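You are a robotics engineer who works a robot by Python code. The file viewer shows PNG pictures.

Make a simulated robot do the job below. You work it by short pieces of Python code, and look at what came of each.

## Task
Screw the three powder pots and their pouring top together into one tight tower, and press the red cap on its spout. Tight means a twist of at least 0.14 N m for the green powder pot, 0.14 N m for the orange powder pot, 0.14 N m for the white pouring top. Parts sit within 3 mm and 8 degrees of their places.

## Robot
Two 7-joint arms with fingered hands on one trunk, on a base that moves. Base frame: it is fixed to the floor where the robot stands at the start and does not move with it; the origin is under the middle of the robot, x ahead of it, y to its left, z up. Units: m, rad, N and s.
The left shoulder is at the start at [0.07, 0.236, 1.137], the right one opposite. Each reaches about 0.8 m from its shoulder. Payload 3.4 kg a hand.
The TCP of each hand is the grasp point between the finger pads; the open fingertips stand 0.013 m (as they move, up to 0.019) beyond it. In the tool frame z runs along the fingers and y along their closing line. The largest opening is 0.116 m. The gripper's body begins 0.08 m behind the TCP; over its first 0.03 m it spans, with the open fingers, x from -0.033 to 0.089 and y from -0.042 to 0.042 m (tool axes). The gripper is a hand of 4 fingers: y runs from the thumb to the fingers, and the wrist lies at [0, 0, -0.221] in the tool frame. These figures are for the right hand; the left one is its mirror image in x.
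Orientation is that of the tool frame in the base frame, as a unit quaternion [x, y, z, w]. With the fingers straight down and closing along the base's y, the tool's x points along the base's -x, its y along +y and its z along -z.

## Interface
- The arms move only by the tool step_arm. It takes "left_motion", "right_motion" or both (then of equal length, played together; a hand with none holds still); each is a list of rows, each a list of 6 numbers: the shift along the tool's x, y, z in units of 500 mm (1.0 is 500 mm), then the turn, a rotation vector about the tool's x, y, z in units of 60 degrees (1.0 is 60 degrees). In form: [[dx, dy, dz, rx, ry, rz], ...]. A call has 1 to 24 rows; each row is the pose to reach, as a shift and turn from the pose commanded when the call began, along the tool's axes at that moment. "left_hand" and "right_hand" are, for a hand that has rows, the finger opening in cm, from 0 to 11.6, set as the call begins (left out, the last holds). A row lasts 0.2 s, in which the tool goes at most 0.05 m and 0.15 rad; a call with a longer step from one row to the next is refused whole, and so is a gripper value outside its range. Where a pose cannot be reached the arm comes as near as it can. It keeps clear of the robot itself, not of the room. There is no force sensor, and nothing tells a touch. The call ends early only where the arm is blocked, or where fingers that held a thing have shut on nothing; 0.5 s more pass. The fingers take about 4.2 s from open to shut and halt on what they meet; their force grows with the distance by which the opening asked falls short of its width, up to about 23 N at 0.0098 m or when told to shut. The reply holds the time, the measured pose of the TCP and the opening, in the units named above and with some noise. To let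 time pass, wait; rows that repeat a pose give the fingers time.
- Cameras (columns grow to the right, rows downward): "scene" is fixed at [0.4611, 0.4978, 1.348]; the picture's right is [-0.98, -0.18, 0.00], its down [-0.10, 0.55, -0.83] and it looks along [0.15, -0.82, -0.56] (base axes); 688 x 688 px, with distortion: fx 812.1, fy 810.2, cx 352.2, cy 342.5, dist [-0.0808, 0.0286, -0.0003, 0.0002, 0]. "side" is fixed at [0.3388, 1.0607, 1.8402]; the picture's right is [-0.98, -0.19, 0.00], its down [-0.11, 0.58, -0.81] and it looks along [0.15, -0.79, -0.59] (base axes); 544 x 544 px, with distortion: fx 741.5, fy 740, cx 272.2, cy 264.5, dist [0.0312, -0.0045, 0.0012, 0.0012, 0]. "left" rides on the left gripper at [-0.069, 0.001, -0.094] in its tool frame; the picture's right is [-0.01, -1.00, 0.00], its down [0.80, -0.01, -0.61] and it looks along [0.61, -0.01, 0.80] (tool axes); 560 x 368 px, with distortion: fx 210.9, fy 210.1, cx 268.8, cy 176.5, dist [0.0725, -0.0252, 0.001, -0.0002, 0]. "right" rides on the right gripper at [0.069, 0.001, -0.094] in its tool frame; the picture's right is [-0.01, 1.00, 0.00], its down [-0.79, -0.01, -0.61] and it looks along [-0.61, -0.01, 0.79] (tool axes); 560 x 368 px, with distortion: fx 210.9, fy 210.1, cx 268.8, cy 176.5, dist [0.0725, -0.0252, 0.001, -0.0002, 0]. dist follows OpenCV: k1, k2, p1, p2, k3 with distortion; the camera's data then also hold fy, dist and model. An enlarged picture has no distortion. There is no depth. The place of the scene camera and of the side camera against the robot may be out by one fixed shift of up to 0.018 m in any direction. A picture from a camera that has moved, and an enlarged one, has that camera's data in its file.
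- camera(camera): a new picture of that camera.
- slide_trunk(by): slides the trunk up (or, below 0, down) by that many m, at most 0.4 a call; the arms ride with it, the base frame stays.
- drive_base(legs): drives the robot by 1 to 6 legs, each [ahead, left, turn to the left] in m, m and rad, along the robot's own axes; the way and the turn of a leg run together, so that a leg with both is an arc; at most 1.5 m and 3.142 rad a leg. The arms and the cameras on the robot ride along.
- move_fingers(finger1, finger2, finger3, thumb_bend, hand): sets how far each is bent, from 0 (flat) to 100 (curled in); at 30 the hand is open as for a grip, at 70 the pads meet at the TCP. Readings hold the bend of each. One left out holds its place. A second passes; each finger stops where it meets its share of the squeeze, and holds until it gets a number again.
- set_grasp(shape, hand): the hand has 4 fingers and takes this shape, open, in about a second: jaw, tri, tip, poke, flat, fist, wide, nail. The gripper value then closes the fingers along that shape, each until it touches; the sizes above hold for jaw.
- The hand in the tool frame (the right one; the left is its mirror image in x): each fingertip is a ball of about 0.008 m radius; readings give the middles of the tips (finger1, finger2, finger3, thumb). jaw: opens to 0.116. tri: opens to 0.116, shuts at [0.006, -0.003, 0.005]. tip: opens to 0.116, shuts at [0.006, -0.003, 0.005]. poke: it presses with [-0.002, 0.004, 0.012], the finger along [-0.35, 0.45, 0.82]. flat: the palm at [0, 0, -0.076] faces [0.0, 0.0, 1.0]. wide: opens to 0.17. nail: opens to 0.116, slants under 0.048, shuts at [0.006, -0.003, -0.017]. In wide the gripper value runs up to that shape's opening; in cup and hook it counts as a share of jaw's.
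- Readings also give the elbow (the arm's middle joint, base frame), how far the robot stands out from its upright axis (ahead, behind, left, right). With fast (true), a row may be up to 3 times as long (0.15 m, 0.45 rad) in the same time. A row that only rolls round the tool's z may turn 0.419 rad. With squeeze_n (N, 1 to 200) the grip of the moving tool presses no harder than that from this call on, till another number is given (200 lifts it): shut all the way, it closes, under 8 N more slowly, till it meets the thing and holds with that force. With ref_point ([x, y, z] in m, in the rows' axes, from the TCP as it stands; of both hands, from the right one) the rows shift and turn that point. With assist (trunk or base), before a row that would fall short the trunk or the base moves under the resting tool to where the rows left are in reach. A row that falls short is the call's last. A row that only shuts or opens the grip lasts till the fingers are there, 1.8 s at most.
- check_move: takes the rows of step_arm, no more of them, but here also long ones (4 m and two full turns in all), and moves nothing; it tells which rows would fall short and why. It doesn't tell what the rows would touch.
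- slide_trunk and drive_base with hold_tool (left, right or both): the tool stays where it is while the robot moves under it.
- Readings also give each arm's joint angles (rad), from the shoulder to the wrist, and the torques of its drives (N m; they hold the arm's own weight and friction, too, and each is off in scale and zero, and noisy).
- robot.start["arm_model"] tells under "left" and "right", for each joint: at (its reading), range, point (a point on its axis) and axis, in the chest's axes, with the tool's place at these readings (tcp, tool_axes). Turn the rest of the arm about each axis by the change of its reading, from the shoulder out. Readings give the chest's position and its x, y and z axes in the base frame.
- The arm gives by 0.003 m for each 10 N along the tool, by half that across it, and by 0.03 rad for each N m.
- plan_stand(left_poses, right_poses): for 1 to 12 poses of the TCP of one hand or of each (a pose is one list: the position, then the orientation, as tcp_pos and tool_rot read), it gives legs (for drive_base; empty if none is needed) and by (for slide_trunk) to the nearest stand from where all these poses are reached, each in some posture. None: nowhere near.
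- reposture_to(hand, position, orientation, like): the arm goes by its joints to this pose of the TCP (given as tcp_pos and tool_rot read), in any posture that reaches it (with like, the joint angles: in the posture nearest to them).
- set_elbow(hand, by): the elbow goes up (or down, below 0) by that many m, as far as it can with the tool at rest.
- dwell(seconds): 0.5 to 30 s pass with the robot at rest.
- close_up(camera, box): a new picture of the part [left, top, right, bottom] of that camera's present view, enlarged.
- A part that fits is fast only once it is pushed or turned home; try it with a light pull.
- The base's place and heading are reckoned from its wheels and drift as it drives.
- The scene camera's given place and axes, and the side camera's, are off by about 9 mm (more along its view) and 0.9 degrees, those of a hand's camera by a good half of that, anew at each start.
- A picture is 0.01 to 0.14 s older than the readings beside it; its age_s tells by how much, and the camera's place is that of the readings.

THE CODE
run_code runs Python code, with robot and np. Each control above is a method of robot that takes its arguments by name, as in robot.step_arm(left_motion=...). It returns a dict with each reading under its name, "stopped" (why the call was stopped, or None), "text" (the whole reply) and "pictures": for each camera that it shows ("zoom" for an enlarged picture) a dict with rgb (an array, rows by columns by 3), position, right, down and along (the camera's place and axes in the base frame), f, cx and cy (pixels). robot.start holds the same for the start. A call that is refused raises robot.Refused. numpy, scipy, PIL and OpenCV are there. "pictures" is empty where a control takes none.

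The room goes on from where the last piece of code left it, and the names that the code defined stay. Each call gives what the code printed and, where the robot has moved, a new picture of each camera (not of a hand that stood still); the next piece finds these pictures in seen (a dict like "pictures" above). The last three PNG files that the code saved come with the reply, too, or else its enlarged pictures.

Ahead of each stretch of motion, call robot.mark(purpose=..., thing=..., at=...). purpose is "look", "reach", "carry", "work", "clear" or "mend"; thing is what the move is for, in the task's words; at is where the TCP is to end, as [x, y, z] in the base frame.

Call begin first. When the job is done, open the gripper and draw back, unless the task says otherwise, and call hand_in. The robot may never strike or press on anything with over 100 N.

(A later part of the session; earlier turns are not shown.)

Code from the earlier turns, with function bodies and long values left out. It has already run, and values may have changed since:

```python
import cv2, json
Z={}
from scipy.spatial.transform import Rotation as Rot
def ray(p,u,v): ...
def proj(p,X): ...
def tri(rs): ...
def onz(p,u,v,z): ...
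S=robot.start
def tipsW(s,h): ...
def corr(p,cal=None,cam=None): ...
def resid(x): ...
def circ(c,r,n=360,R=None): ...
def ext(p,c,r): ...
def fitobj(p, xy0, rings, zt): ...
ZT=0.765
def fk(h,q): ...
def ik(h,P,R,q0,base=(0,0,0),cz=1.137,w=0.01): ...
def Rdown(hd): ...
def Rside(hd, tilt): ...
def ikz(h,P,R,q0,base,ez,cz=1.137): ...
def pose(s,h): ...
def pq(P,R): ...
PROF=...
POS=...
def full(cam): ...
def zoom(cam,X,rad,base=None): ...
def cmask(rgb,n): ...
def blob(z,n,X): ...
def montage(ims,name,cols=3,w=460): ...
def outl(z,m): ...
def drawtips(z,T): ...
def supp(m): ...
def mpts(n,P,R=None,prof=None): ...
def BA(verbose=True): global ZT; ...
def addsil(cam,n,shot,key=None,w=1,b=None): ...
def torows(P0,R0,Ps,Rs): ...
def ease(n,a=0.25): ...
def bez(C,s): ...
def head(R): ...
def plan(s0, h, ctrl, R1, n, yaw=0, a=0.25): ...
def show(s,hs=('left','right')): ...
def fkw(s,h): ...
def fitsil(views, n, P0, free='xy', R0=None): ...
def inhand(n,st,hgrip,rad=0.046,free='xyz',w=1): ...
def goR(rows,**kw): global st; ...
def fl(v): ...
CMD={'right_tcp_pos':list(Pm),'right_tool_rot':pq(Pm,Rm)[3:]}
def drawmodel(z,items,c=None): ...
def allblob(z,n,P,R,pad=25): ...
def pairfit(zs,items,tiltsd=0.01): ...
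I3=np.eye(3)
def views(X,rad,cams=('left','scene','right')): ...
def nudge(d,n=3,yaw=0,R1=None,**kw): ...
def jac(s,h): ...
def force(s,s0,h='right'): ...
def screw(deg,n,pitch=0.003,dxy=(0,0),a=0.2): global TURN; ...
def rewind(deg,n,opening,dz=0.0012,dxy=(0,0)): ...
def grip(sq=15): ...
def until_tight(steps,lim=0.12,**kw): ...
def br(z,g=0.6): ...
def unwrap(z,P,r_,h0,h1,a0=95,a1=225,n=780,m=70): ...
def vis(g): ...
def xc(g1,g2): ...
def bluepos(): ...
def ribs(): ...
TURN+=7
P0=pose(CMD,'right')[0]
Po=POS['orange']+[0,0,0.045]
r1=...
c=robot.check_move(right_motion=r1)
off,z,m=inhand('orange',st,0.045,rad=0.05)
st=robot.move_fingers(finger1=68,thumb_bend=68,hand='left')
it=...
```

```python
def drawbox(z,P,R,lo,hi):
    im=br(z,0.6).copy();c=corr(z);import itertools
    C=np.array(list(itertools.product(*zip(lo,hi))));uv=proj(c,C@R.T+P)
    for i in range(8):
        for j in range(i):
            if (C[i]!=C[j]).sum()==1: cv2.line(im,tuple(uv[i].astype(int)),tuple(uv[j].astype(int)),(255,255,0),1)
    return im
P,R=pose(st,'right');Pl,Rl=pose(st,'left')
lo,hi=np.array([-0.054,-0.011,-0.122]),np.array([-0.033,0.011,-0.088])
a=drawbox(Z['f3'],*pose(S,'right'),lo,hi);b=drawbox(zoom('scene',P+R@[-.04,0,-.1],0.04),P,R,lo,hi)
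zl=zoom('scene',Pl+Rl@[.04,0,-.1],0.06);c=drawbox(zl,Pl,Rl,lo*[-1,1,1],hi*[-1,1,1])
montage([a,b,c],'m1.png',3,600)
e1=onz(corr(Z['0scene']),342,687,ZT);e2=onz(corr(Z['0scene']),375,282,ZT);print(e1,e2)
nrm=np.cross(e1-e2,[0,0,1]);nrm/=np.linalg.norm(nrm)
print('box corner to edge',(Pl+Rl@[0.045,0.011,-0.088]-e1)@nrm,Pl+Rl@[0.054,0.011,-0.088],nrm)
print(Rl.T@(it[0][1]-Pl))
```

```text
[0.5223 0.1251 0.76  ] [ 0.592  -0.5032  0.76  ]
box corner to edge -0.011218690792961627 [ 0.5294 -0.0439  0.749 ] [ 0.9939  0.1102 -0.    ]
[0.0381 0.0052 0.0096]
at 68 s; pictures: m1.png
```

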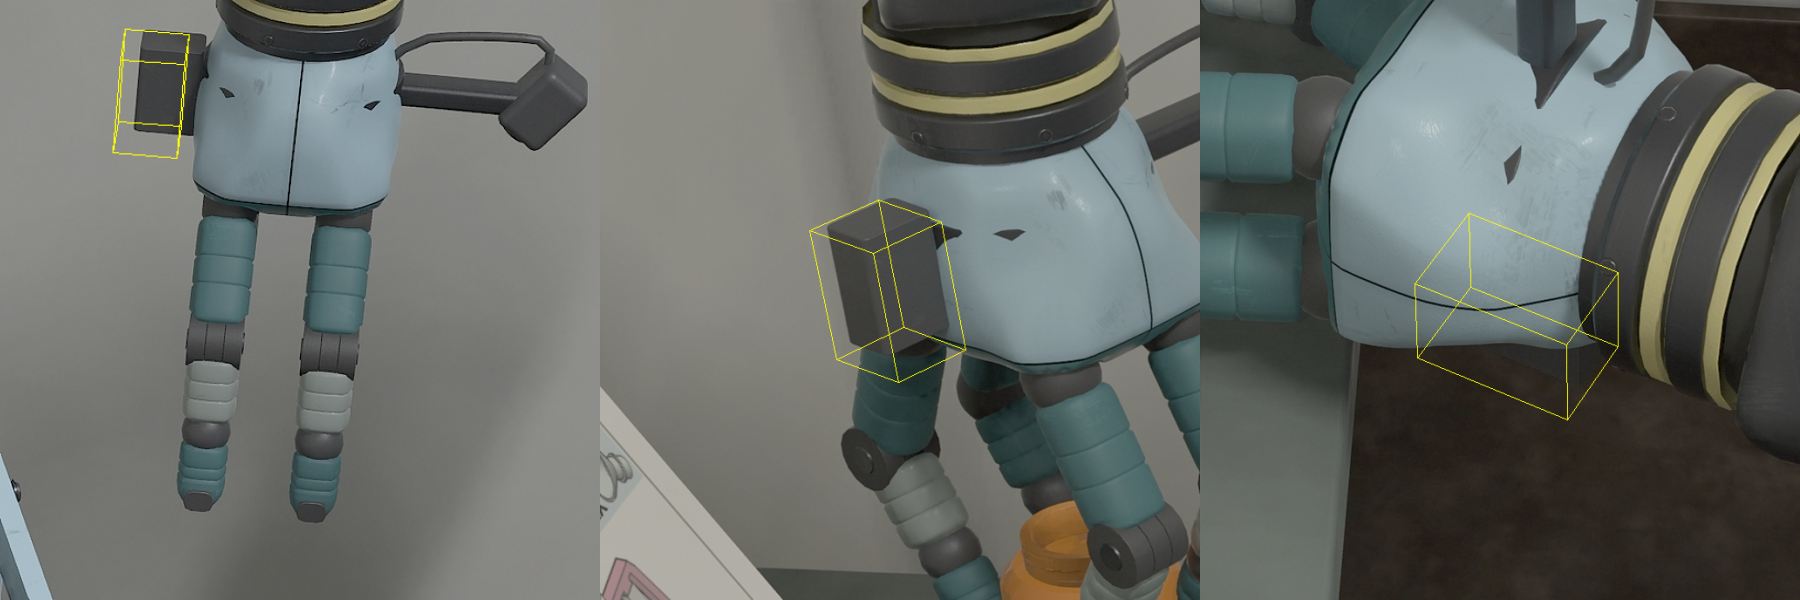

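```python
robot.mark(purpose='mend',thing='blue and green powder pots, tilted in the left hand',at=fl(Pl+Rl@[0,0.0048,0.0048]))
st=robot.step_arm(left_motion=[[0,0.002/0.5,0.001/0.5,0,0,0],[0,0.004/0.5,0.003/0.5,0,0,0],[0,0.0048/0.5,0.0048/0.5,0,0,0],[0,0.0048/0.5,0.0048/0.5,0,0,0]],left_hand=7.2);show(st)
POS['tower']=np.array([0.6194,-0.0837,ZT])
Pb=bluepos()
it=pairfit(views(POS['tower']+[0,0,.045],0.062,('left','scene')),[('blue',POS['tower'],I3),('green',POS['tower']+[0,0,.0415],I3)],0.03)
```

```text
t 69.1 stopped None chest [0.2471, -0.1515, 1.1368]
left [ 0.6173 -0.0828  0.7985] z [ 0.9374 -0.345  -0.0483] head 163.2 w 0.0865 bend [34.0, 31.0, 45.0, 44.0]
  q [1.026, 0.36, -2.264, 1.869, -1.028, -1.257, -2.585] tau [8.64, -0.48, 4.81, 3.37, -0.65, -0.6, 0.06] elbow [0.3951, 0.2435, 0.9833]
  tips [[-0.0194, 0.0602, 0.0048], [0.0194, 0.0635, 0.0052], [0.0194, -0.0452, 0.0059], [-0.0201, -0.045, 0.0053]]
right [ 0.899  -0.3888  0.8052] z [-0.0028  0.0006 -1.    ] head -114.1 w 0.0295 bend [61.0, 62.0, 63.0, 59.0]
  q [1.131, 1.059, -1.251, 1.168, 1.405, -1.426, -2.251] tau [14.59, 2.96, 6.12, 0.76, 0.0, 0.0, 0.0] elbow [0.618, -0.5006, 1.0789]
  tips [[0.0192, 0.0208, 0.0035], [-0.0194, 0.02, 0.0035], [-0.0188, -0.019, 0.0031], [0.0186, -0.0213, 0.0031]]
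["left joints allow a turn about the tool's z of: [0.524, -5.76]"]
blue [ 0.6244 -0.0789  0.7591] axis [0. 0. 1.] res [ 0  0  0  0  1  0  0 -1  0  1  0  0  0  0  0  0]
blue in left tool [0.0191 0.0062 0.0063]
blue [ 0.6229 -0.0791  0.76  ] axis [ 0.0042 -0.0002  1.    ]
green [ 0.6239 -0.0798  0.8002] axis [0.0012 0.0045 1.    ]
   left blue [ 1  0  0  0  0  0  0  0  0  2 15 32 54 32 15  2]
   left green [-1  1  1  0  0  0  0  0  1  4  4  0 -1  0  0  1]
   scene blue [ 5 25 34  3  0  8  6  5  2 -2 17 62 93 44  9  4]
   scene green [ 0  1 -1 -2 -2  6 10  9  7 -2 -1 -1  1  0  0 -3]
at 69 s; pictures: scene, left, side, m1.png
```

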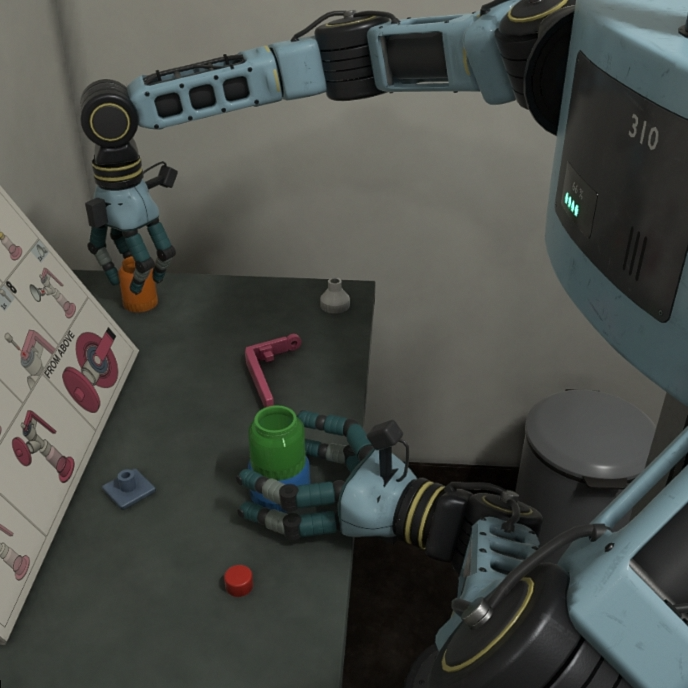

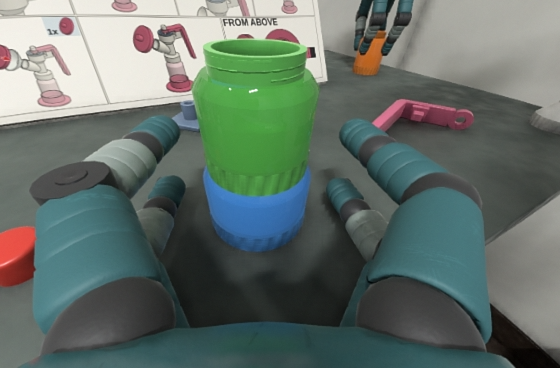

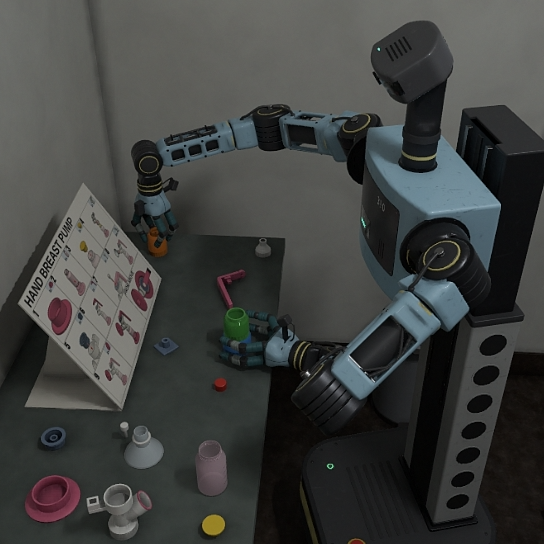

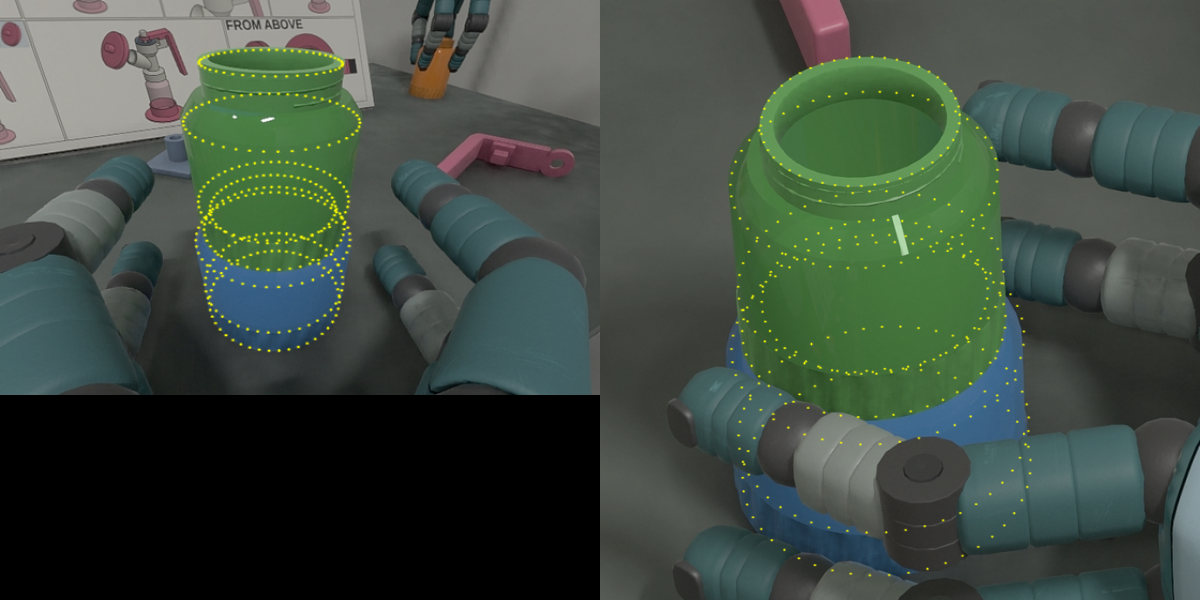

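```python
POS['tower']=np.array([0.6240,-0.0792,ZT])
st=robot.step_arm(left_motion=[[0,0.003/0.5,0.001/0.5,0,0,0],[0,0.0055/0.5,0.0018/0.5,0,0,0]],left_hand=6.8);show(st,['left'])
Pb=bluepos();Pl,Rl=pose(st,'left');e=(Rl.T@(Pb+[0,0,.02]-Pl))[1]-np.mean(np.array(st['left_fingertips'])[:,1]);print('off centre',e)
if abs(e)<0.003:
    st=robot.step_arm(left_motion=[[0.]*6],left_hand=0,squeeze_n=200);show(st,['left']);bluepos()
it=pairfit(views(POS['tower']+[0,0,.045],0.062,('left','scene')),[('blue',POS['tower'],I3),('green',POS['tower']+[0,0,.0415],I3)],0.03)
```

```text
t 70.7 stopped None chest [0.2471, -0.1515, 1.1368]
left [ 0.6227 -0.078   0.7979] z [ 0.9369 -0.3464 -0.0481] head 164.8 w 0.0688 bend [47.0, 46.0, 47.0, 46.0]
  q [1.035, 0.367, -2.262, 1.862, -1.03, -1.243, -2.569] tau [8.65, -1.05, 5.18, 3.36, -0.7, -0.5, 0.02] elbow [0.3929, 0.248, 0.988]
  tips [[-0.0194, 0.0417, 0.0049], [0.0196, 0.0425, 0.0046], [0.0189, -0.0432, 0.0047], [-0.0189, -0.0422, 0.0055]]
["left joints allow a turn about the tool's z of: [0.524, -5.76]"]
blue [ 0.6236 -0.0784  0.7586] axis [0. 0. 1.] res [-1  0  0  0  1  0  0  0 -1  1  0  0  0  0  0  0]
blue in left tool [0.0193 0.0001 0.0019]
off centre 0.00036490516152706256
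t 72.5 stopped None chest [0.247, -0.1515, 1.1368]
left [ 0.6228 -0.0781  0.7979] z [ 0.9369 -0.3464 -0.0481] head 164.8 w 0.0473 bend [54.0, 52.0, 53.0, 54.0]
  q [1.037, 0.367, -2.26, 1.862, -1.028, -1.243, -2.571] tau [8.98, 0.06, 4.46, 2.91, -0.46, -0.46, 0.0] elbow [0.3929, 0.248, 0.988]
  tips [[-0.0193, 0.0323, 0.0043], [0.0188, 0.0346, 0.0041], [0.019, -0.0323, 0.0036], [-0.0192, -0.0285, 0.0042]]
["left joints allow a turn about the tool's z of: [0.524, -5.76]"]
blue [ 0.6234 -0.0763  0.7589] axis [0. 0. 1.] res [-1  0  0  0  0  0  0  0 -1  1  0  0  0  0  0  0]
blue in left tool [0.019  0.002  0.0009]
blue [ 0.6236 -0.0764  0.76  ] axis [-0.0157  0.0021  0.9999]
green [ 0.6235 -0.0769  0.8003] axis [-0.0057 -0.0023  1.    ]
   left blue [ 0 -1  0 -1  0  0  0  0 -1  2 15 33 57 33 15  1]
   left green [-1  1  2  1  0  0  0  1  0  0  0  0  0  0  0  1]
   scene blue [  1  24   5   0   6  40  32   7   0  23  65 126  95  44   8  -1]
   scene green [ 0  0 -1 -2  0 28 38 13 -1 -2  0 -1  1  0  0 -3]
at 73 s; pictures: scene, left, side, m1.png
```

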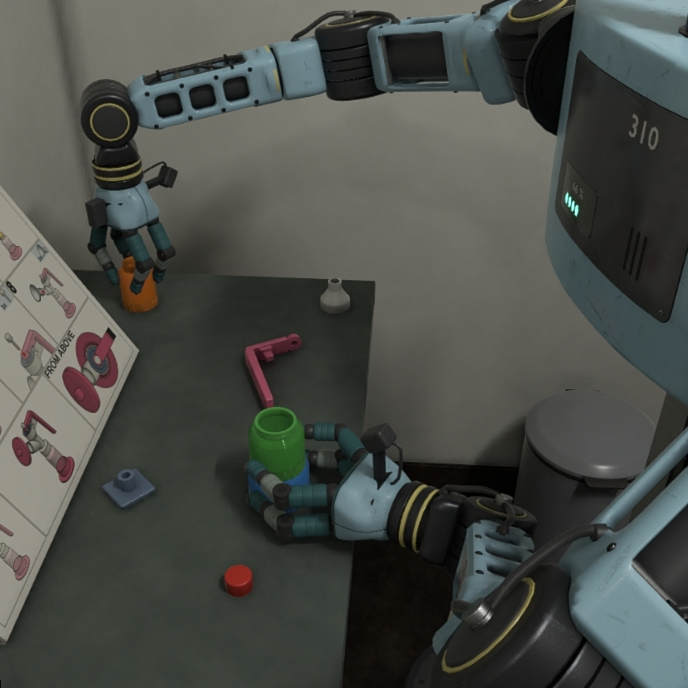

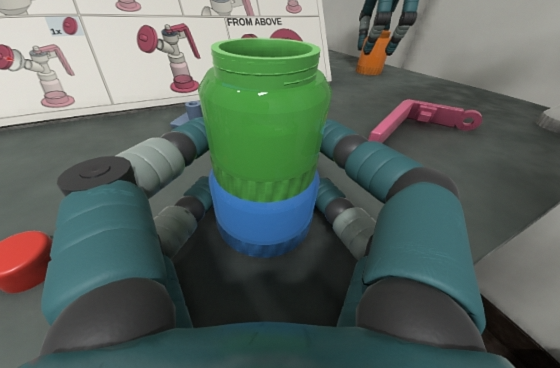

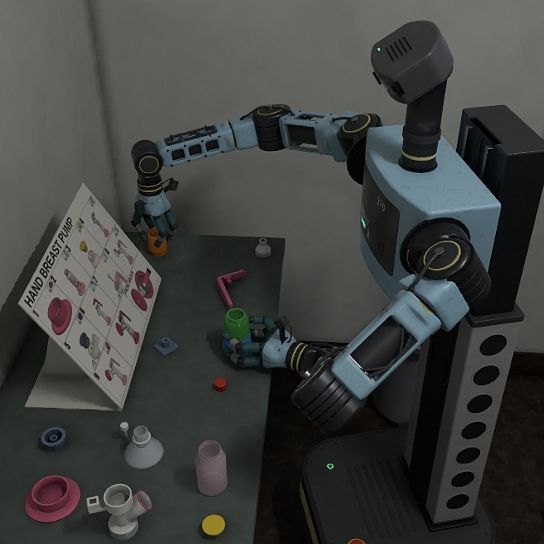

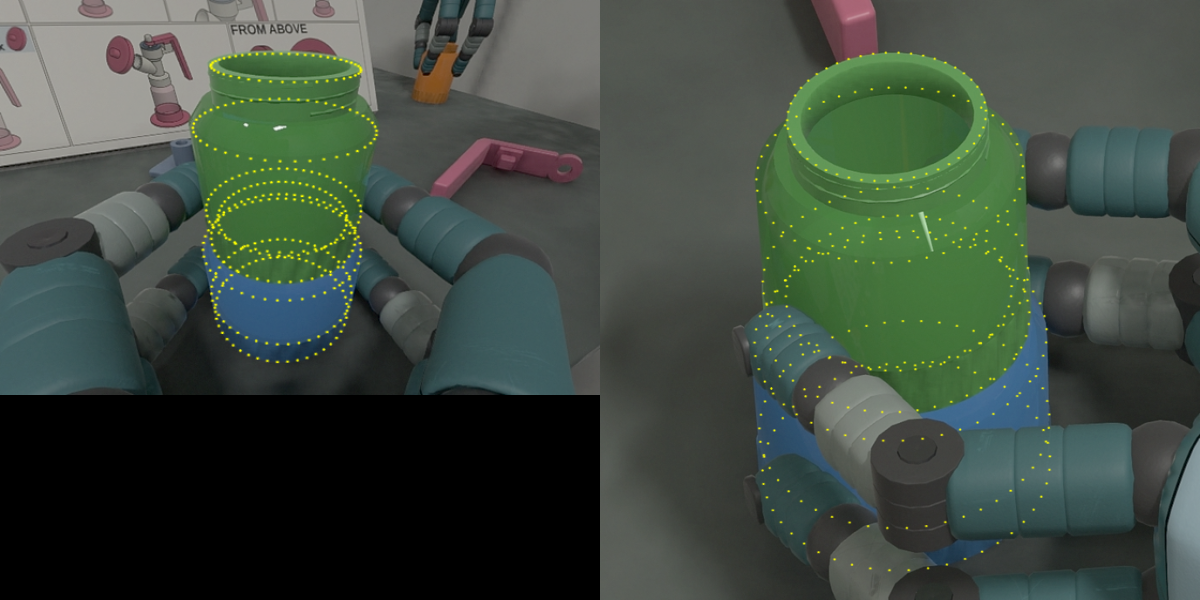

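```python
POS['tower']=np.array([0.6234,-0.0768,ZT])
off,z,m=inhand('orange',st,0.045,rad=0.05)
P0,R0=pose(CMD,'right');P1=POS['tower']+[0,0,0.095+0.006+0.0455]
yaw=(-2-head(R0))%360;print(yaw)
rr=plan(CMD,'right',[P0+[0,0,0.14],P1+[0.09,-0.13,0.05],P1+[0,0,0.075],P1],None,19,yaw=yaw,a=0.22)
c=robot.check_move(right_motion=rr);print(c['text'])
print(np.round(P0+np.array(rr)[:,:3]*0.5@R0.T,3))
if c['text'].startswith('every row is in reach'):
    robot.mark(purpose='carry',thing='orange powder pot',at=fl(P1-[0,0,0.009]))
    goR(rr);show(st)
    Pt=pose(st,'right')[0]
    it=pairfit(views(POS['tower']+[0,0,.10],0.07,('left','scene','right','side')),[('green',POS['tower']+[0,0,.041],I3),('orange',Pt-[0,0,.0455],I3)])
    print('offset mm',(it[1][1]-it[0][1]-it[0][2][:,2]*.0538)*1000)
```

```text
orange [ 0.8975 -0.3911  0.7601] axis [ 0.0028 -0.0006  1.    ] res [-1 -2  0  0  1  1  0 -1  0 -1 -1 -1  1  1  1  1]
in tool [0.0026 0.0003 0.045 ] axis [-0.  0. -1.]
orange [ 0.8978 -0.3912  0.7609] axis [-0.0153 -0.0156  0.9998] res [ 0 -1  0  0  0  0  0 -1  1  0  0 -1  0  0  0  0]
in tool (tilt free) [0.0027 0.     0.0442] axis [ 0.021   0.0103 -0.9997]
111.99999999999997
right max step 0.032 m 0.122 rad
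every row is in reach
right fingertips at the last pose, as now bent (base frame): [[0.642, -0.098, 0.902], [0.604, -0.096, 0.902], [0.605, -0.057, 0.902], [0.643, -0.056, 0.902]]
[[ 0.899 -0.39   0.813]
 [ 0.897 -0.388  0.829]
 [ 0.89  -0.382  0.851]
 [ 0.877 -0.368  0.874]
 [ 0.859 -0.35   0.894]
 [ 0.84  -0.33   0.908]
 [ 0.82  -0.309  0.92 ]
 [ 0.8   -0.287  0.93 ]
 [ 0.779 -0.264  0.937]
 [ 0.759 -0.241  0.944]
 [ 0.738 -0.218  0.948]
 [ 0.718 -0.194  0.952]
 [ 0.697 -0.17   0.953]
 [ 0.677 -0.146  0.953]
 [ 0.657 -0.121  0.95 ]
 [ 0.639 -0.098  0.943]
 [ 0.628 -0.083  0.929]
 [ 0.624 -0.077  0.915]
 [ 0.623 -0.077  0.906]]
cmd [ 0.6234 -0.0768  0.9065] meas-cmd mm [-0.4  0.9  1.3] rot deg [-0.11  0.   -0.18] stopped None
t 77.9 stopped None chest [0.2467, -0.1503, 1.1369]
left [ 0.6226 -0.0776  0.7979] z [ 0.9357 -0.3492 -0.0495] head 164.9 w 0.0473 bend [54.0, 52.0, 53.0, 54.0]
  q [1.035, 0.367, -2.26, 1.862, -1.028, -1.243, -2.571] tau [8.88, 0.12, 4.67, 3.31, -0.48, -0.49, -0.02] elbow [0.3929, 0.248, 0.988]
  tips [[-0.0193, 0.0323, 0.0043], [0.0188, 0.0346, 0.0041], [0.019, -0.0323, 0.0036], [-0.0192, -0.0285, 0.0042]]
right [ 0.623  -0.0759  0.9078] z [-0.    -0.002 -1.   ] head -2.2 w 0.0299 bend [61.0, 62.0, 63.0, 59.0]
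  q [1.346, 0.586, -1.372, 2.049, 1.435, -1.723, -2.861] tau [13.82, 0.24, 6.62, 0.86, -0.01, 0.01, -0.02] elbow [0.6639, -0.3745, 1.0867]
  tips [[0.0196, 0.0207, 0.0037], [-0.0194, 0.02, 0.0035], [-0.0188, -0.019, 0.0031], [0.0189, -0.0206, 0.0034]]
["right joints allow a turn about the tool's z of: [5.934, 0.0]"]
green [ 0.6239 -0.0762  0.8009] axis [-0.0073 -0.0011  1.    ]
orange [ 0.625  -0.0766  0.8618] axis [ 0.0001 -0.0009  1.    ]
   left green [-1  1  1 -1 -1 -1  0  1  1  5  8 10 15  8  7  5]
   left orange [ 52   1   1   1  -1   1   1   1  46 249 465 626 703 628 469 256]
   scene green [ 0  0  0 -1  0 24 33 11  0 -1 13 41 58 26  6 -2]
   scene orange [ 0  0  0 -1  0 -1  1  0  0 -4  0 -1  1 22  8 -1]
   right green [ 0  6 19 39 58 35 13  2 -2  2  2  1  0  0  0  1]
   right orange [-2 -2  0  1  1  2  9 -2 -1 -1  1  0  0 -1  0  0]
   side green [ 0  1  0 -1  1 17 20  8  0  0  7 23 35 16  4 -1]
   side orange [ 0  0  0  0  1 -1  0  0  5  0  0  0  0  8  5  0]
offset mm [ 1.5272 -0.3004  7.1252]
at 78 s; pictures: scene, right, side
```

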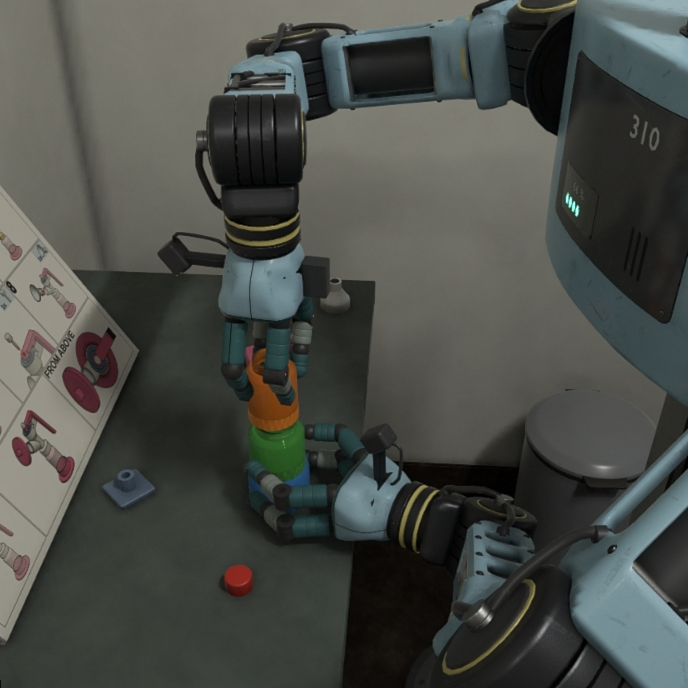

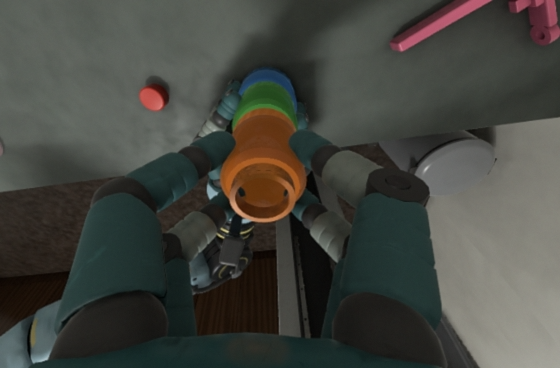

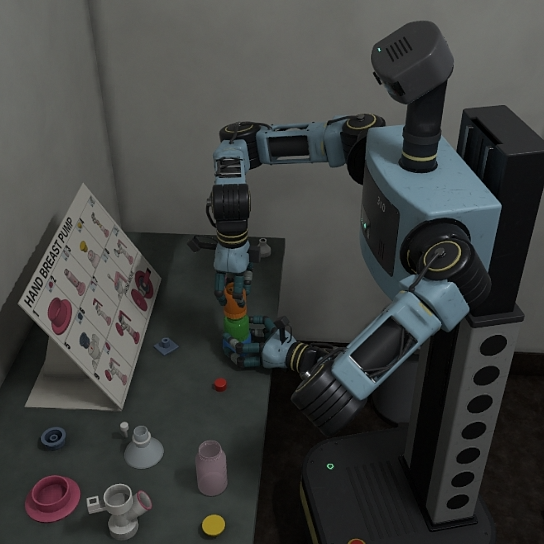

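```python
FREE=st
P0=pose(CMD,'right')[0];dxy=np.array([-0.0015,0.0006,0])
goR(plan(CMD,'right',[P0+dxy+[0,0,-0.002],P0+dxy+[0,0,-0.004],P0+dxy+[0,0,-0.0108]],None,5));show(st);force(st,FREE);force(st,FREE,'left')
def chk(lo,hi,hlo,hhi,hc,rad=0.07,cams=('left','scene','right','side')):
    global it
    it=pairfit(views(POS['tower']+[0,0,hc],rad,cams),[(lo,POS['tower']+[0,0,hlo],I3),(hi,POS['tower']+[0,0,hhi],I3)],0.02)
    o_=(it[1][1]-it[0][1]-it[0][2][:,2]*PROF[lo][-1][0]);print('offset mm',o_*1000);return o_
chk('green','orange',.041,.093,.095)
```

```text
right max step 0.003 m 0.000 rad
cmd [ 0.6219 -0.0762  0.8957] meas-cmd mm [ 0.3 -0.   0.8] rot deg [-0.11  0.   -0.18] stopped None
t 79.5 stopped None chest [0.2464, -0.1503, 1.137]
left [ 0.6228 -0.0777  0.7977] z [ 0.9361 -0.3478 -0.0525] head 163.6 w 0.0473 bend [54.0, 52.0, 53.0, 54.0]
  q [1.037, 0.365, -2.26, 1.861, -1.025, -1.239, -2.573] tau [9.02, 0.41, 4.83, 3.75, -0.67, -0.76, 0.06] elbow [0.3936, 0.2476, 0.9873]
  tips [[-0.0193, 0.0323, 0.0043], [0.0188, 0.0346, 0.0041], [0.019, -0.0323, 0.0036], [-0.0192, -0.0285, 0.0042]]
right [ 0.6222 -0.0762  0.8965] z [-0.    -0.002 -1.   ] head -2.2 w 0.0297 bend [61.0, 62.0, 63.0, 59.0]
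  q [1.328, 0.59, -1.386, 2.051, 1.412, -1.707, -2.862] tau [13.34, 0.43, 5.32, 0.44, -0.25, -0.27, -0.01] elbow [0.6643, -0.3744, 1.0829]
  tips [[0.0196, 0.0207, 0.0037], [-0.0194, 0.02, 0.0035], [-0.0188, -0.019, 0.0031], [0.0189, -0.0206, 0.0034]]
["right joints allow a turn about the tool's z of: [5.934, 0.0]"]
right force on the world N [ 1.3 -0.9 -3. ] Mz -0.004
left force on the world N [-1.5  0.7  1.5] Mz 0.109
green [ 0.6239 -0.0763  0.8009] axis [-0.0025 -0.0042  1.    ]
orange [ 0.6239 -0.0766  0.8526] axis [-0.0024  0.0051  1.    ]
   left green [-1  1  1 -1 -1 -1  0  0  1  5 18 25 30 23 16  5]
   left orange [ 38   1   1   0  -1   0   1   0  34 169 315 426 484 427 317 173]
   scene green [ 0  0 -1 -1  1 25 32 11 -1 -2 16 49 74 36  7 -2]
   scene orange [ 0  1  0 -1  0  0  1  1  0 -3  0  0  1 21  7 -2]
   right green [ 0  5 18 39 60 36 15  2 -1  1  2  0  0  0  0  1]
   right orange [-2 -1  0  1  1  5  8 -1  0  0  0  0  0  0  0  1]
   side green [ 1  0  0 -1  1 18 18  6  0  0 11 29 47 24  7  0]
   side orange [ 0  1  1 -1  0  0  0  1  4  1  1  0  0  8  5  0]
offset mm [ 0.1845 -0.0539 -2.067 ]
at 80 s; pictures: scene, right, side
```

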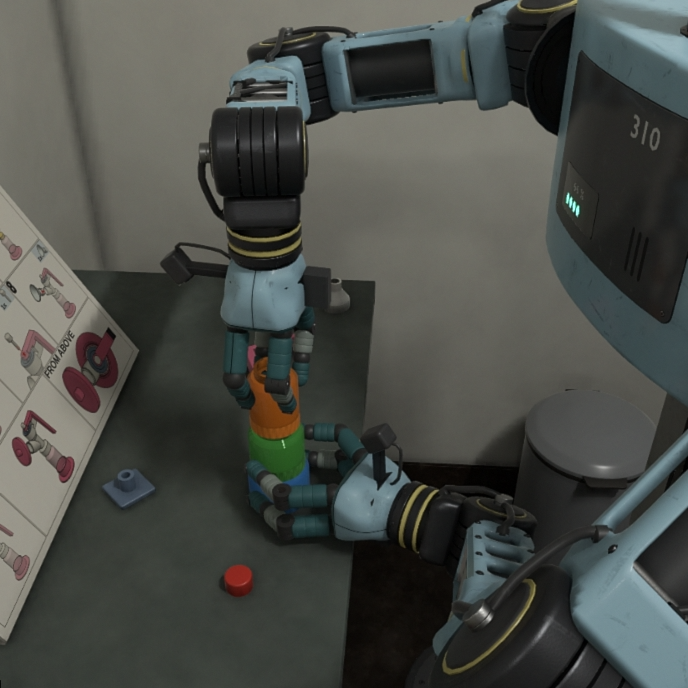

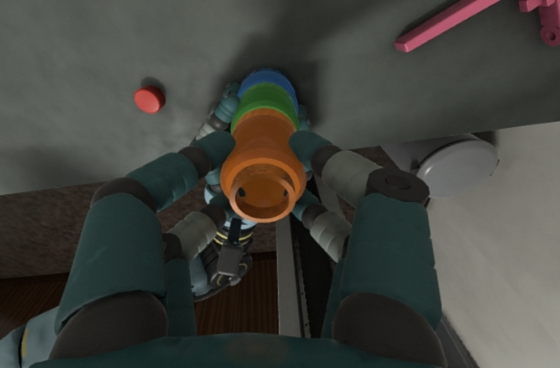

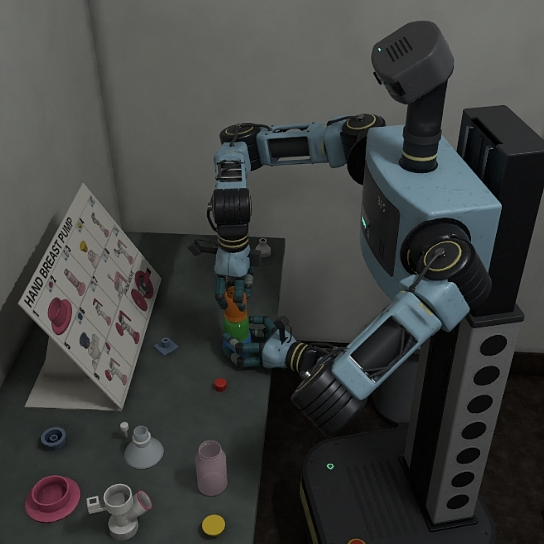

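```python
def screw(deg,n,pitch=0.0028,c=(0,0),dxy=(0,0),a=0.18,extra=0.0,check=False):
    global TURN
    R=pose(CMD,'right')[1];dl=R.T@np.r_[dxy,0];c3=np.r_[c,0];rows=[]
    for t in ease(n,a):
        p=c3-Rot.from_euler('z',deg*t,degrees=True).apply(c3)+dl*t+[0,0,(pitch*deg/360+extra)*t];rows.append(fl(np.r_[p/0.5,0,0,deg*t/60]))
    if check:
        tx=robot.check_move(right_motion=rows)['text'];print(tx.split('\n')[0]);assert tx.startswith('every row')
    try: goR(rows)
    except robot.Refused as e:
        print('refused',e);goR(rows,fast=True)
    TURN+=deg;print('TURN',TURN,'q7',st['right_joint angles'][6],'tau7',st['right_joint torques'][6],'z',st['right_tcp_pos'][2],'w',st['right_gripper_width']);force(st,FREE);force(st,FREE,'left')
TURN=0
robot.mark(purpose='work',thing='orange powder pot',at=fl(pose(CMD,'right')[0]-[0,0,0.005]))
screw(336,20,c=(0.0015,0),check=True);show(st)
chk('green','orange',.041,.091,.095)
```

```text
every row is in reach
cmd [ 0.622  -0.0768  0.893 ] meas-cmd mm [-0.1  0.1  1.8] rot deg [ 0.13 -0.09  0.01] stopped None
TURN 336 q7 2.967 tau7 0.04 z 0.8948 w 0.0298
right force on the world N [ 2.2  0.6 -5.3] Mz -0.051
left force on the world N [-2.8 -0.3  1.6] Mz 0.07
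t 84.2 stopped None chest [0.2454, -0.151, 1.1367]
left [ 0.6229 -0.0776  0.7978] z [ 0.9357 -0.3493 -0.049 ] head 168.1 w 0.0473 bend [54.0, 52.0, 53.0, 55.0]
  q [1.035, 0.365, -2.26, 1.859, -1.026, -1.237, -2.566] tau [8.0, -0.96, 4.24, 3.44, -0.87, -0.5, -0.07] elbow [0.3936, 0.2465, 0.9896]
  tips [[-0.0193, 0.0323, 0.0043], [0.0188, 0.0346, 0.0041], [0.019, -0.0323, 0.0036], [-0.0173, -0.0291, 0.0042]]
right [ 0.6219 -0.0767  0.8948] z [ 0.0016  0.0023 -1.    ] head 22.0 w 0.0298 bend [61.0, 62.0, 63.0, 59.0]
  q [1.154, 0.557, -1.225, 2.053, 1.3, -1.827, 2.967] tau [12.65, 0.82, 5.22, 0.84, -0.54, 0.03, 0.04] elbow [0.6548, -0.3734, 1.0443]
  tips [[0.0196, 0.0207, 0.0037], [-0.0194, 0.02, 0.0035], [-0.0188, -0.019, 0.0031], [0.0178, -0.0221, 0.0033]]
["right joints allow a turn about the tool's z of: [0.0, -5.934]"]
green [ 0.6243 -0.076   0.8009] axis [ 0.001  -0.0071  1.    ]
orange [ 0.6244 -0.0763  0.8498] axis [ 0.0066 -0.0015  1.    ]
   left green [ 0  1  0 -1 -1 -1  0  1  1  5 17 26 35 24 16  4]
   left orange [ 33   1   1   1  -1   0   1   0  28 141 266 362 415 363 269 147]
   scene green [ 0  0 -1 -1  0 25 34 12 -1 -2 18 51 77 37  8 -2]
   scene orange [ 0  1  0 -1 -1  0  1  0 13 46 20  4  0 -1 -1 16]
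   right green [-1  6 19 41 58 34 13  1 -2  0  4  1  1  0  0  1]
   right orange [-2 -1  0  0  1  1  1 -2 -2  0  0  0  0 -1  0  0]
   side green [ 1  0  0 -1  1 18 19  7  0  0 10 30 49 25  7  0]
   side orange [ 0  1  0  0  0  0  1  1  4 33 15  4  0  0  0  8]
offset mm [-0.004   0.0873 -4.8325]
at 84 s; pictures: scene, right, left, side
```

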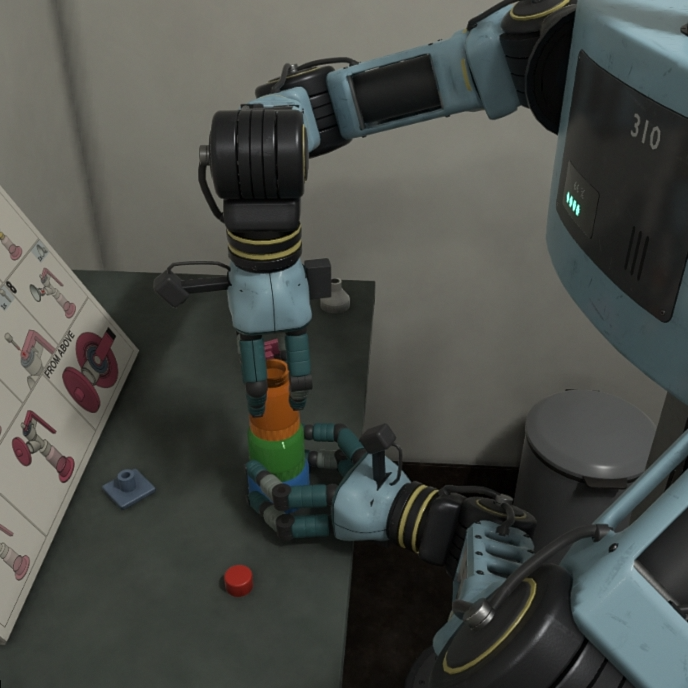

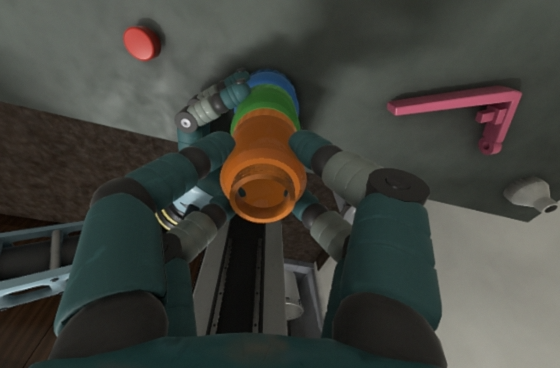

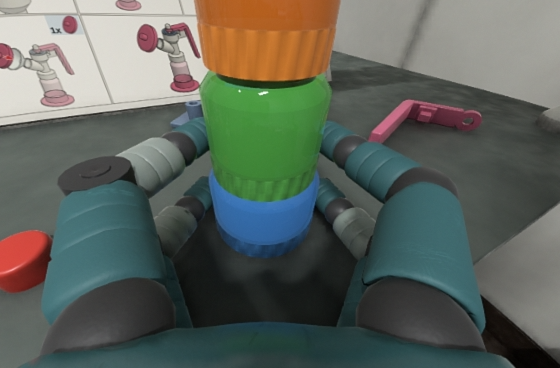

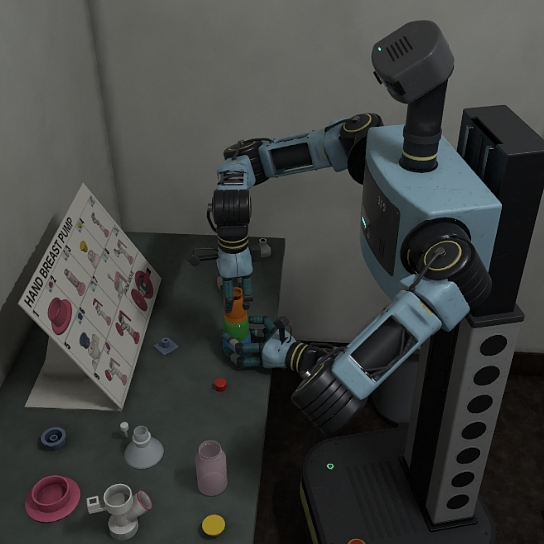

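```python
rewind(334,17,5.2,dz=0.0012,dxy=(0.0016,0.0004))
FREE=st
off,z,m=inhand('orange',st,0.045,rad=0.05)
grip(17);show(st,['right'])
screw(230,14);show(st)
chk('green','orange',.041,.089,.095)
```

```text
cmd [ 0.6236 -0.0764  0.8942] meas-cmd mm [-0.3 -0.1  0.7] rot deg [-0.12 -0.11  0.1 ] stopped None
orange [ 0.6249 -0.0754  0.8487] axis [-0.0019  0.0021  1.    ] res [ 0 -2  0 -1  0  2  3 -3 -2  0  0  0  0  0  0  1]
in tool [ 0.0014 -0.0013  0.0462] axis [ 0.  0. -1.]
orange [ 0.625  -0.0752  0.8501] axis [ 0.036  -0.008   0.9993] res [ 2 -1  0 -1 -1  1  2 -2  0  0  0  0  0 -1  0  1]
in tool (tilt free) [ 0.0015 -0.0015  0.0448] axis [ 0.0386  0.0075 -0.9992]
cmd [ 0.6236 -0.0764  0.8942] meas-cmd mm [-1.1  0.4 -0.9] rot deg [-0.11  0.    0.1 ] stopped None
t 91.1 stopped None chest [0.2469, -0.1497, 1.1357]
right [ 0.6225 -0.076   0.8933] z [-0.0001 -0.002  -1.    ] head -3.9 w 0.0279 bend [61.0, 60.0, 62.0, 61.0]
  q [1.438, 0.6, -1.504, 2.044, 1.468, -1.616, -2.824] tau [14.17, 0.19, 6.62, 0.74, 0.03, -0.08, -0.01] elbow [0.6689, -0.3758, 1.1044]
  tips [[0.0188, 0.021, 0.0039], [-0.0186, 0.0217, 0.004], [-0.0193, -0.0206, 0.0038], [0.0188, -0.0188, 0.0042]]
["right joints allow a turn about the tool's z of: [5.934, -0.175]"]
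cmd [ 0.6236 -0.0764  0.8925] meas-cmd mm [-0.4  0.7  1.2] rot deg [-0.1   0.05 -0.1 ] stopped None
TURN 566 q7 1.171 tau7 -0.01 z 0.8937 w 0.0279
right force on the world N [ 2.1  0.3 -1.7] Mz 0.006
left force on the world N [-2.  -1.  -0.5] Mz 0.288
t 94.5 stopped None chest [0.2467, -0.1512, 1.1349]
left [ 0.6231 -0.0777  0.7978] z [ 0.9357 -0.3492 -0.0495] head 164.9 w 0.0473 bend [54.0, 52.0, 53.0, 55.0]
  q [1.038, 0.367, -2.258, 1.866, -1.023, -1.237, -2.573] tau [8.13, -0.6, 4.23, 3.72, -0.58, -0.51, 0.02] elbow [0.3951, 0.2472, 0.9861]
  tips [[-0.0193, 0.0323, 0.0043], [0.0188, 0.0346, 0.0041], [0.019, -0.0323, 0.0036], [-0.0194, -0.0287, 0.0038]]
right [ 0.6232 -0.0757  0.8937] z [-0.0009 -0.0018 -1.    ] head 125.9 w 0.0279 bend [62.0, 61.0, 61.0, 61.0]
  q [1.274, 0.583, -1.346, 2.044, 1.375, -1.733, 1.171] tau [14.51, 0.45, 6.61, 0.72, -0.42, -0.07, -0.01] elbow [0.6622, -0.3751, 1.0714]
  tips [[0.0191, 0.02, 0.0038], [-0.0186, 0.0217, 0.004], [-0.0193, -0.0206, 0.0038], [0.0188, -0.0188, 0.0042]]
["right joints allow a turn about the tool's z of: [1.92, -4.189]"]
green [ 0.6245 -0.0758  0.801 ] axis [ 0.0031 -0.0009  1.    ]
orange [ 0.6248 -0.0757  0.8488] axis [0.0066 0.0116 0.9999]
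   left green [ 0  1  1  0  0 -1  0  0  0  5 18 27 38 27 18  4]
   left orange [ 28   0   0   0   0   0   1   0  31 140 259 349 398 347 254 136]
   scene green [ 0  0  0 -1  2 26 33 12  0 -2 18 53 75 36  7 -2]
   scene orange [ 0  0  0 -1  0  0  0  1 -1 -3  1 -1  1  0  0 -2]
   right green [ 0  9 24 48 70 46 23  8  1  1  1  0  0  0  1  3]
   right orange [-1  0  0  1  1 -1  0 -2  0  0  1  0 -1 -1  0  0]
   side green [ 1  0 -1 -1  1 18 19  7  0  0 12 33 50 26  7  0]
   side orange [ 0  0  0 -1  0  0  0  1  1 -1  0  0  0  0  1  0]
offset mm [ 0.0666  0.1486 -6.0013]
at 95 s; pictures: scene, right, side
```

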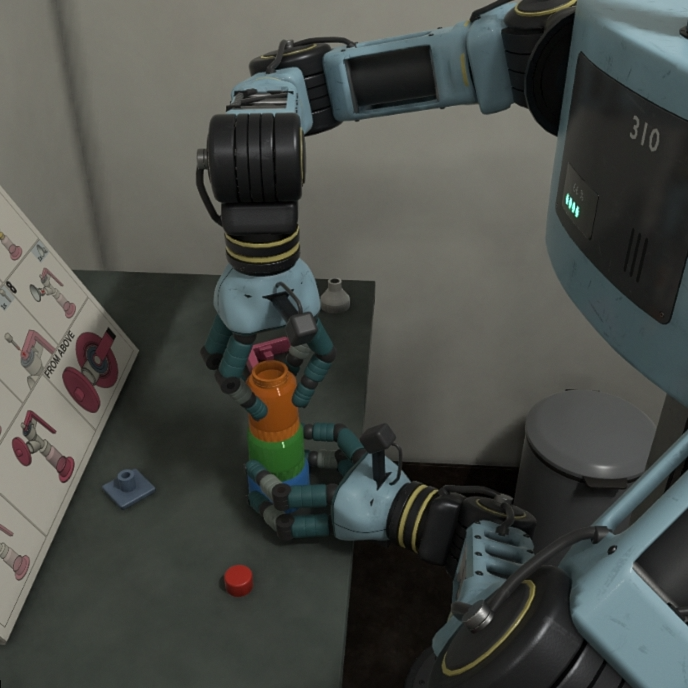

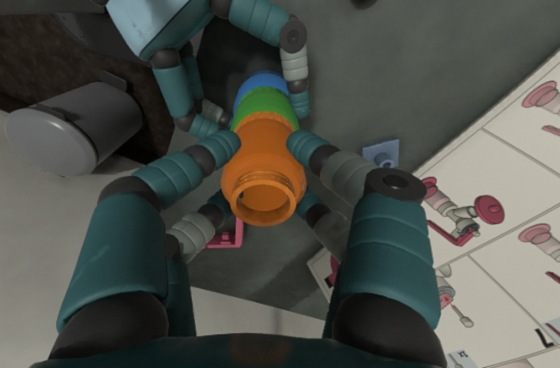

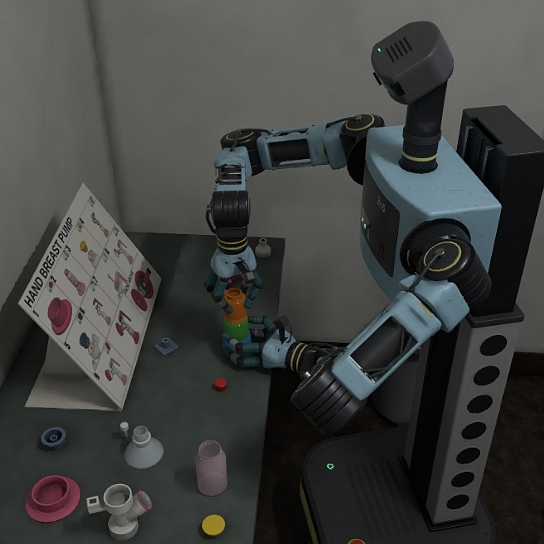

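```python
print(until_tight([55,50]));show(st)
chk('green','orange',.041,.088,.095)
```

```text
cmd [ 0.6236 -0.0764  0.892 ] meas-cmd mm [0.4 1.  0.3] rot deg [ 0.19  0.13 -0.38] stopped None
TURN 621 q7 2.122 tau7 0.03 z 0.8923 w 0.0279
right force on the world N [ 2.4 -0.8 -3.1] Mz -0.033
left force on the world N [-1.   0.8 -1. ] Mz -0.011
cmd [ 0.6236 -0.0764  0.8917] meas-cmd mm [0.3 1.2 0.4] rot deg [ 0.07  0.25 -0.13] stopped None
TURN 668.4409054368322 q7 2.939 tau7 0.03 z 0.8921 w 0.0276
right force on the world N [ 1.  -0.5 -0.5] Mz -0.032
left force on the world N [-0.6 -1.2 -1.3] Mz 0.434
False
t 97.4 stopped None chest [0.2468, -0.1502, 1.1357]
left [ 0.6228 -0.0776  0.798 ] z [ 0.9365 -0.3477 -0.0455] head 162.7 w 0.0474 bend [54.0, 52.0, 53.0, 55.0]
  q [1.038, 0.367, -2.26, 1.866, -1.026, -1.241, -2.574] tau [8.06, -0.23, 4.41, 2.72, -0.37, -0.6, 0.12] elbow [0.3927, 0.2462, 0.986]
  tips [[-0.0193, 0.0323, 0.0043], [0.0188, 0.0346, 0.0041], [0.019, -0.0323, 0.0036], [-0.0194, -0.0287, 0.0038]]
right [ 0.6239 -0.0752  0.8921] z [-0.0043  0.0011 -1.    ] head 23.4 w 0.0276 bend [62.0, 61.0, 61.0, 61.0]
  q [1.175, 0.564, -1.246, 2.044, 1.316, -1.808, 2.939] tau [14.33, -0.11, 6.8, 1.18, -0.16, -0.19, 0.03] elbow [0.6556, -0.3737, 1.0471]
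  tips [[0.0191, 0.02, 0.0038], [-0.0186, 0.0217, 0.004], [-0.0193, -0.0206, 0.0038], [0.0188, -0.0188, 0.0042]]
["right joints allow a turn about the tool's z of: [0.0, -5.934]"]
green [ 0.6243 -0.0764  0.801 ] axis [-0.0021 -0.0059  1.    ]
orange [ 0.6244 -0.0768  0.8471] axis [ 0.0067 -0.0083  0.9999]
   left green [ 0  1  0 -1  0 -1  0  1  1  6 20 30 41 30 20  5]
   left orange [ 30   0   1   0   0   0   0   0  26 127 242 331 380 332 245 134]
   scene green [ 0  0 -1 -2  1 24 33 12 -1 -2 17 51 78 38  9 -1]
   scene orange [ 0  1  0 -1  0  0  0  0 13 37 13  1 -1 -1  1 22]
   right green [ 0  9 26 51 72 49 25  7 -1  0  4  1  0  0  0  1]
   right orange [-2  0 -1 -1  1  1  0 -2 -2  1  0  0 -1 -1  0  1]
   side green [ 0  0  0 -1  0 17 18  6  0  0 11 31 51 27  8  0]
   side orange [ 0  1  0  0  0  0  1  1  5 28 12  3  0  0  0 10]
offset mm [ 0.1661 -0.0893 -7.7266]
at 97 s; pictures: scene, right, left, side
```

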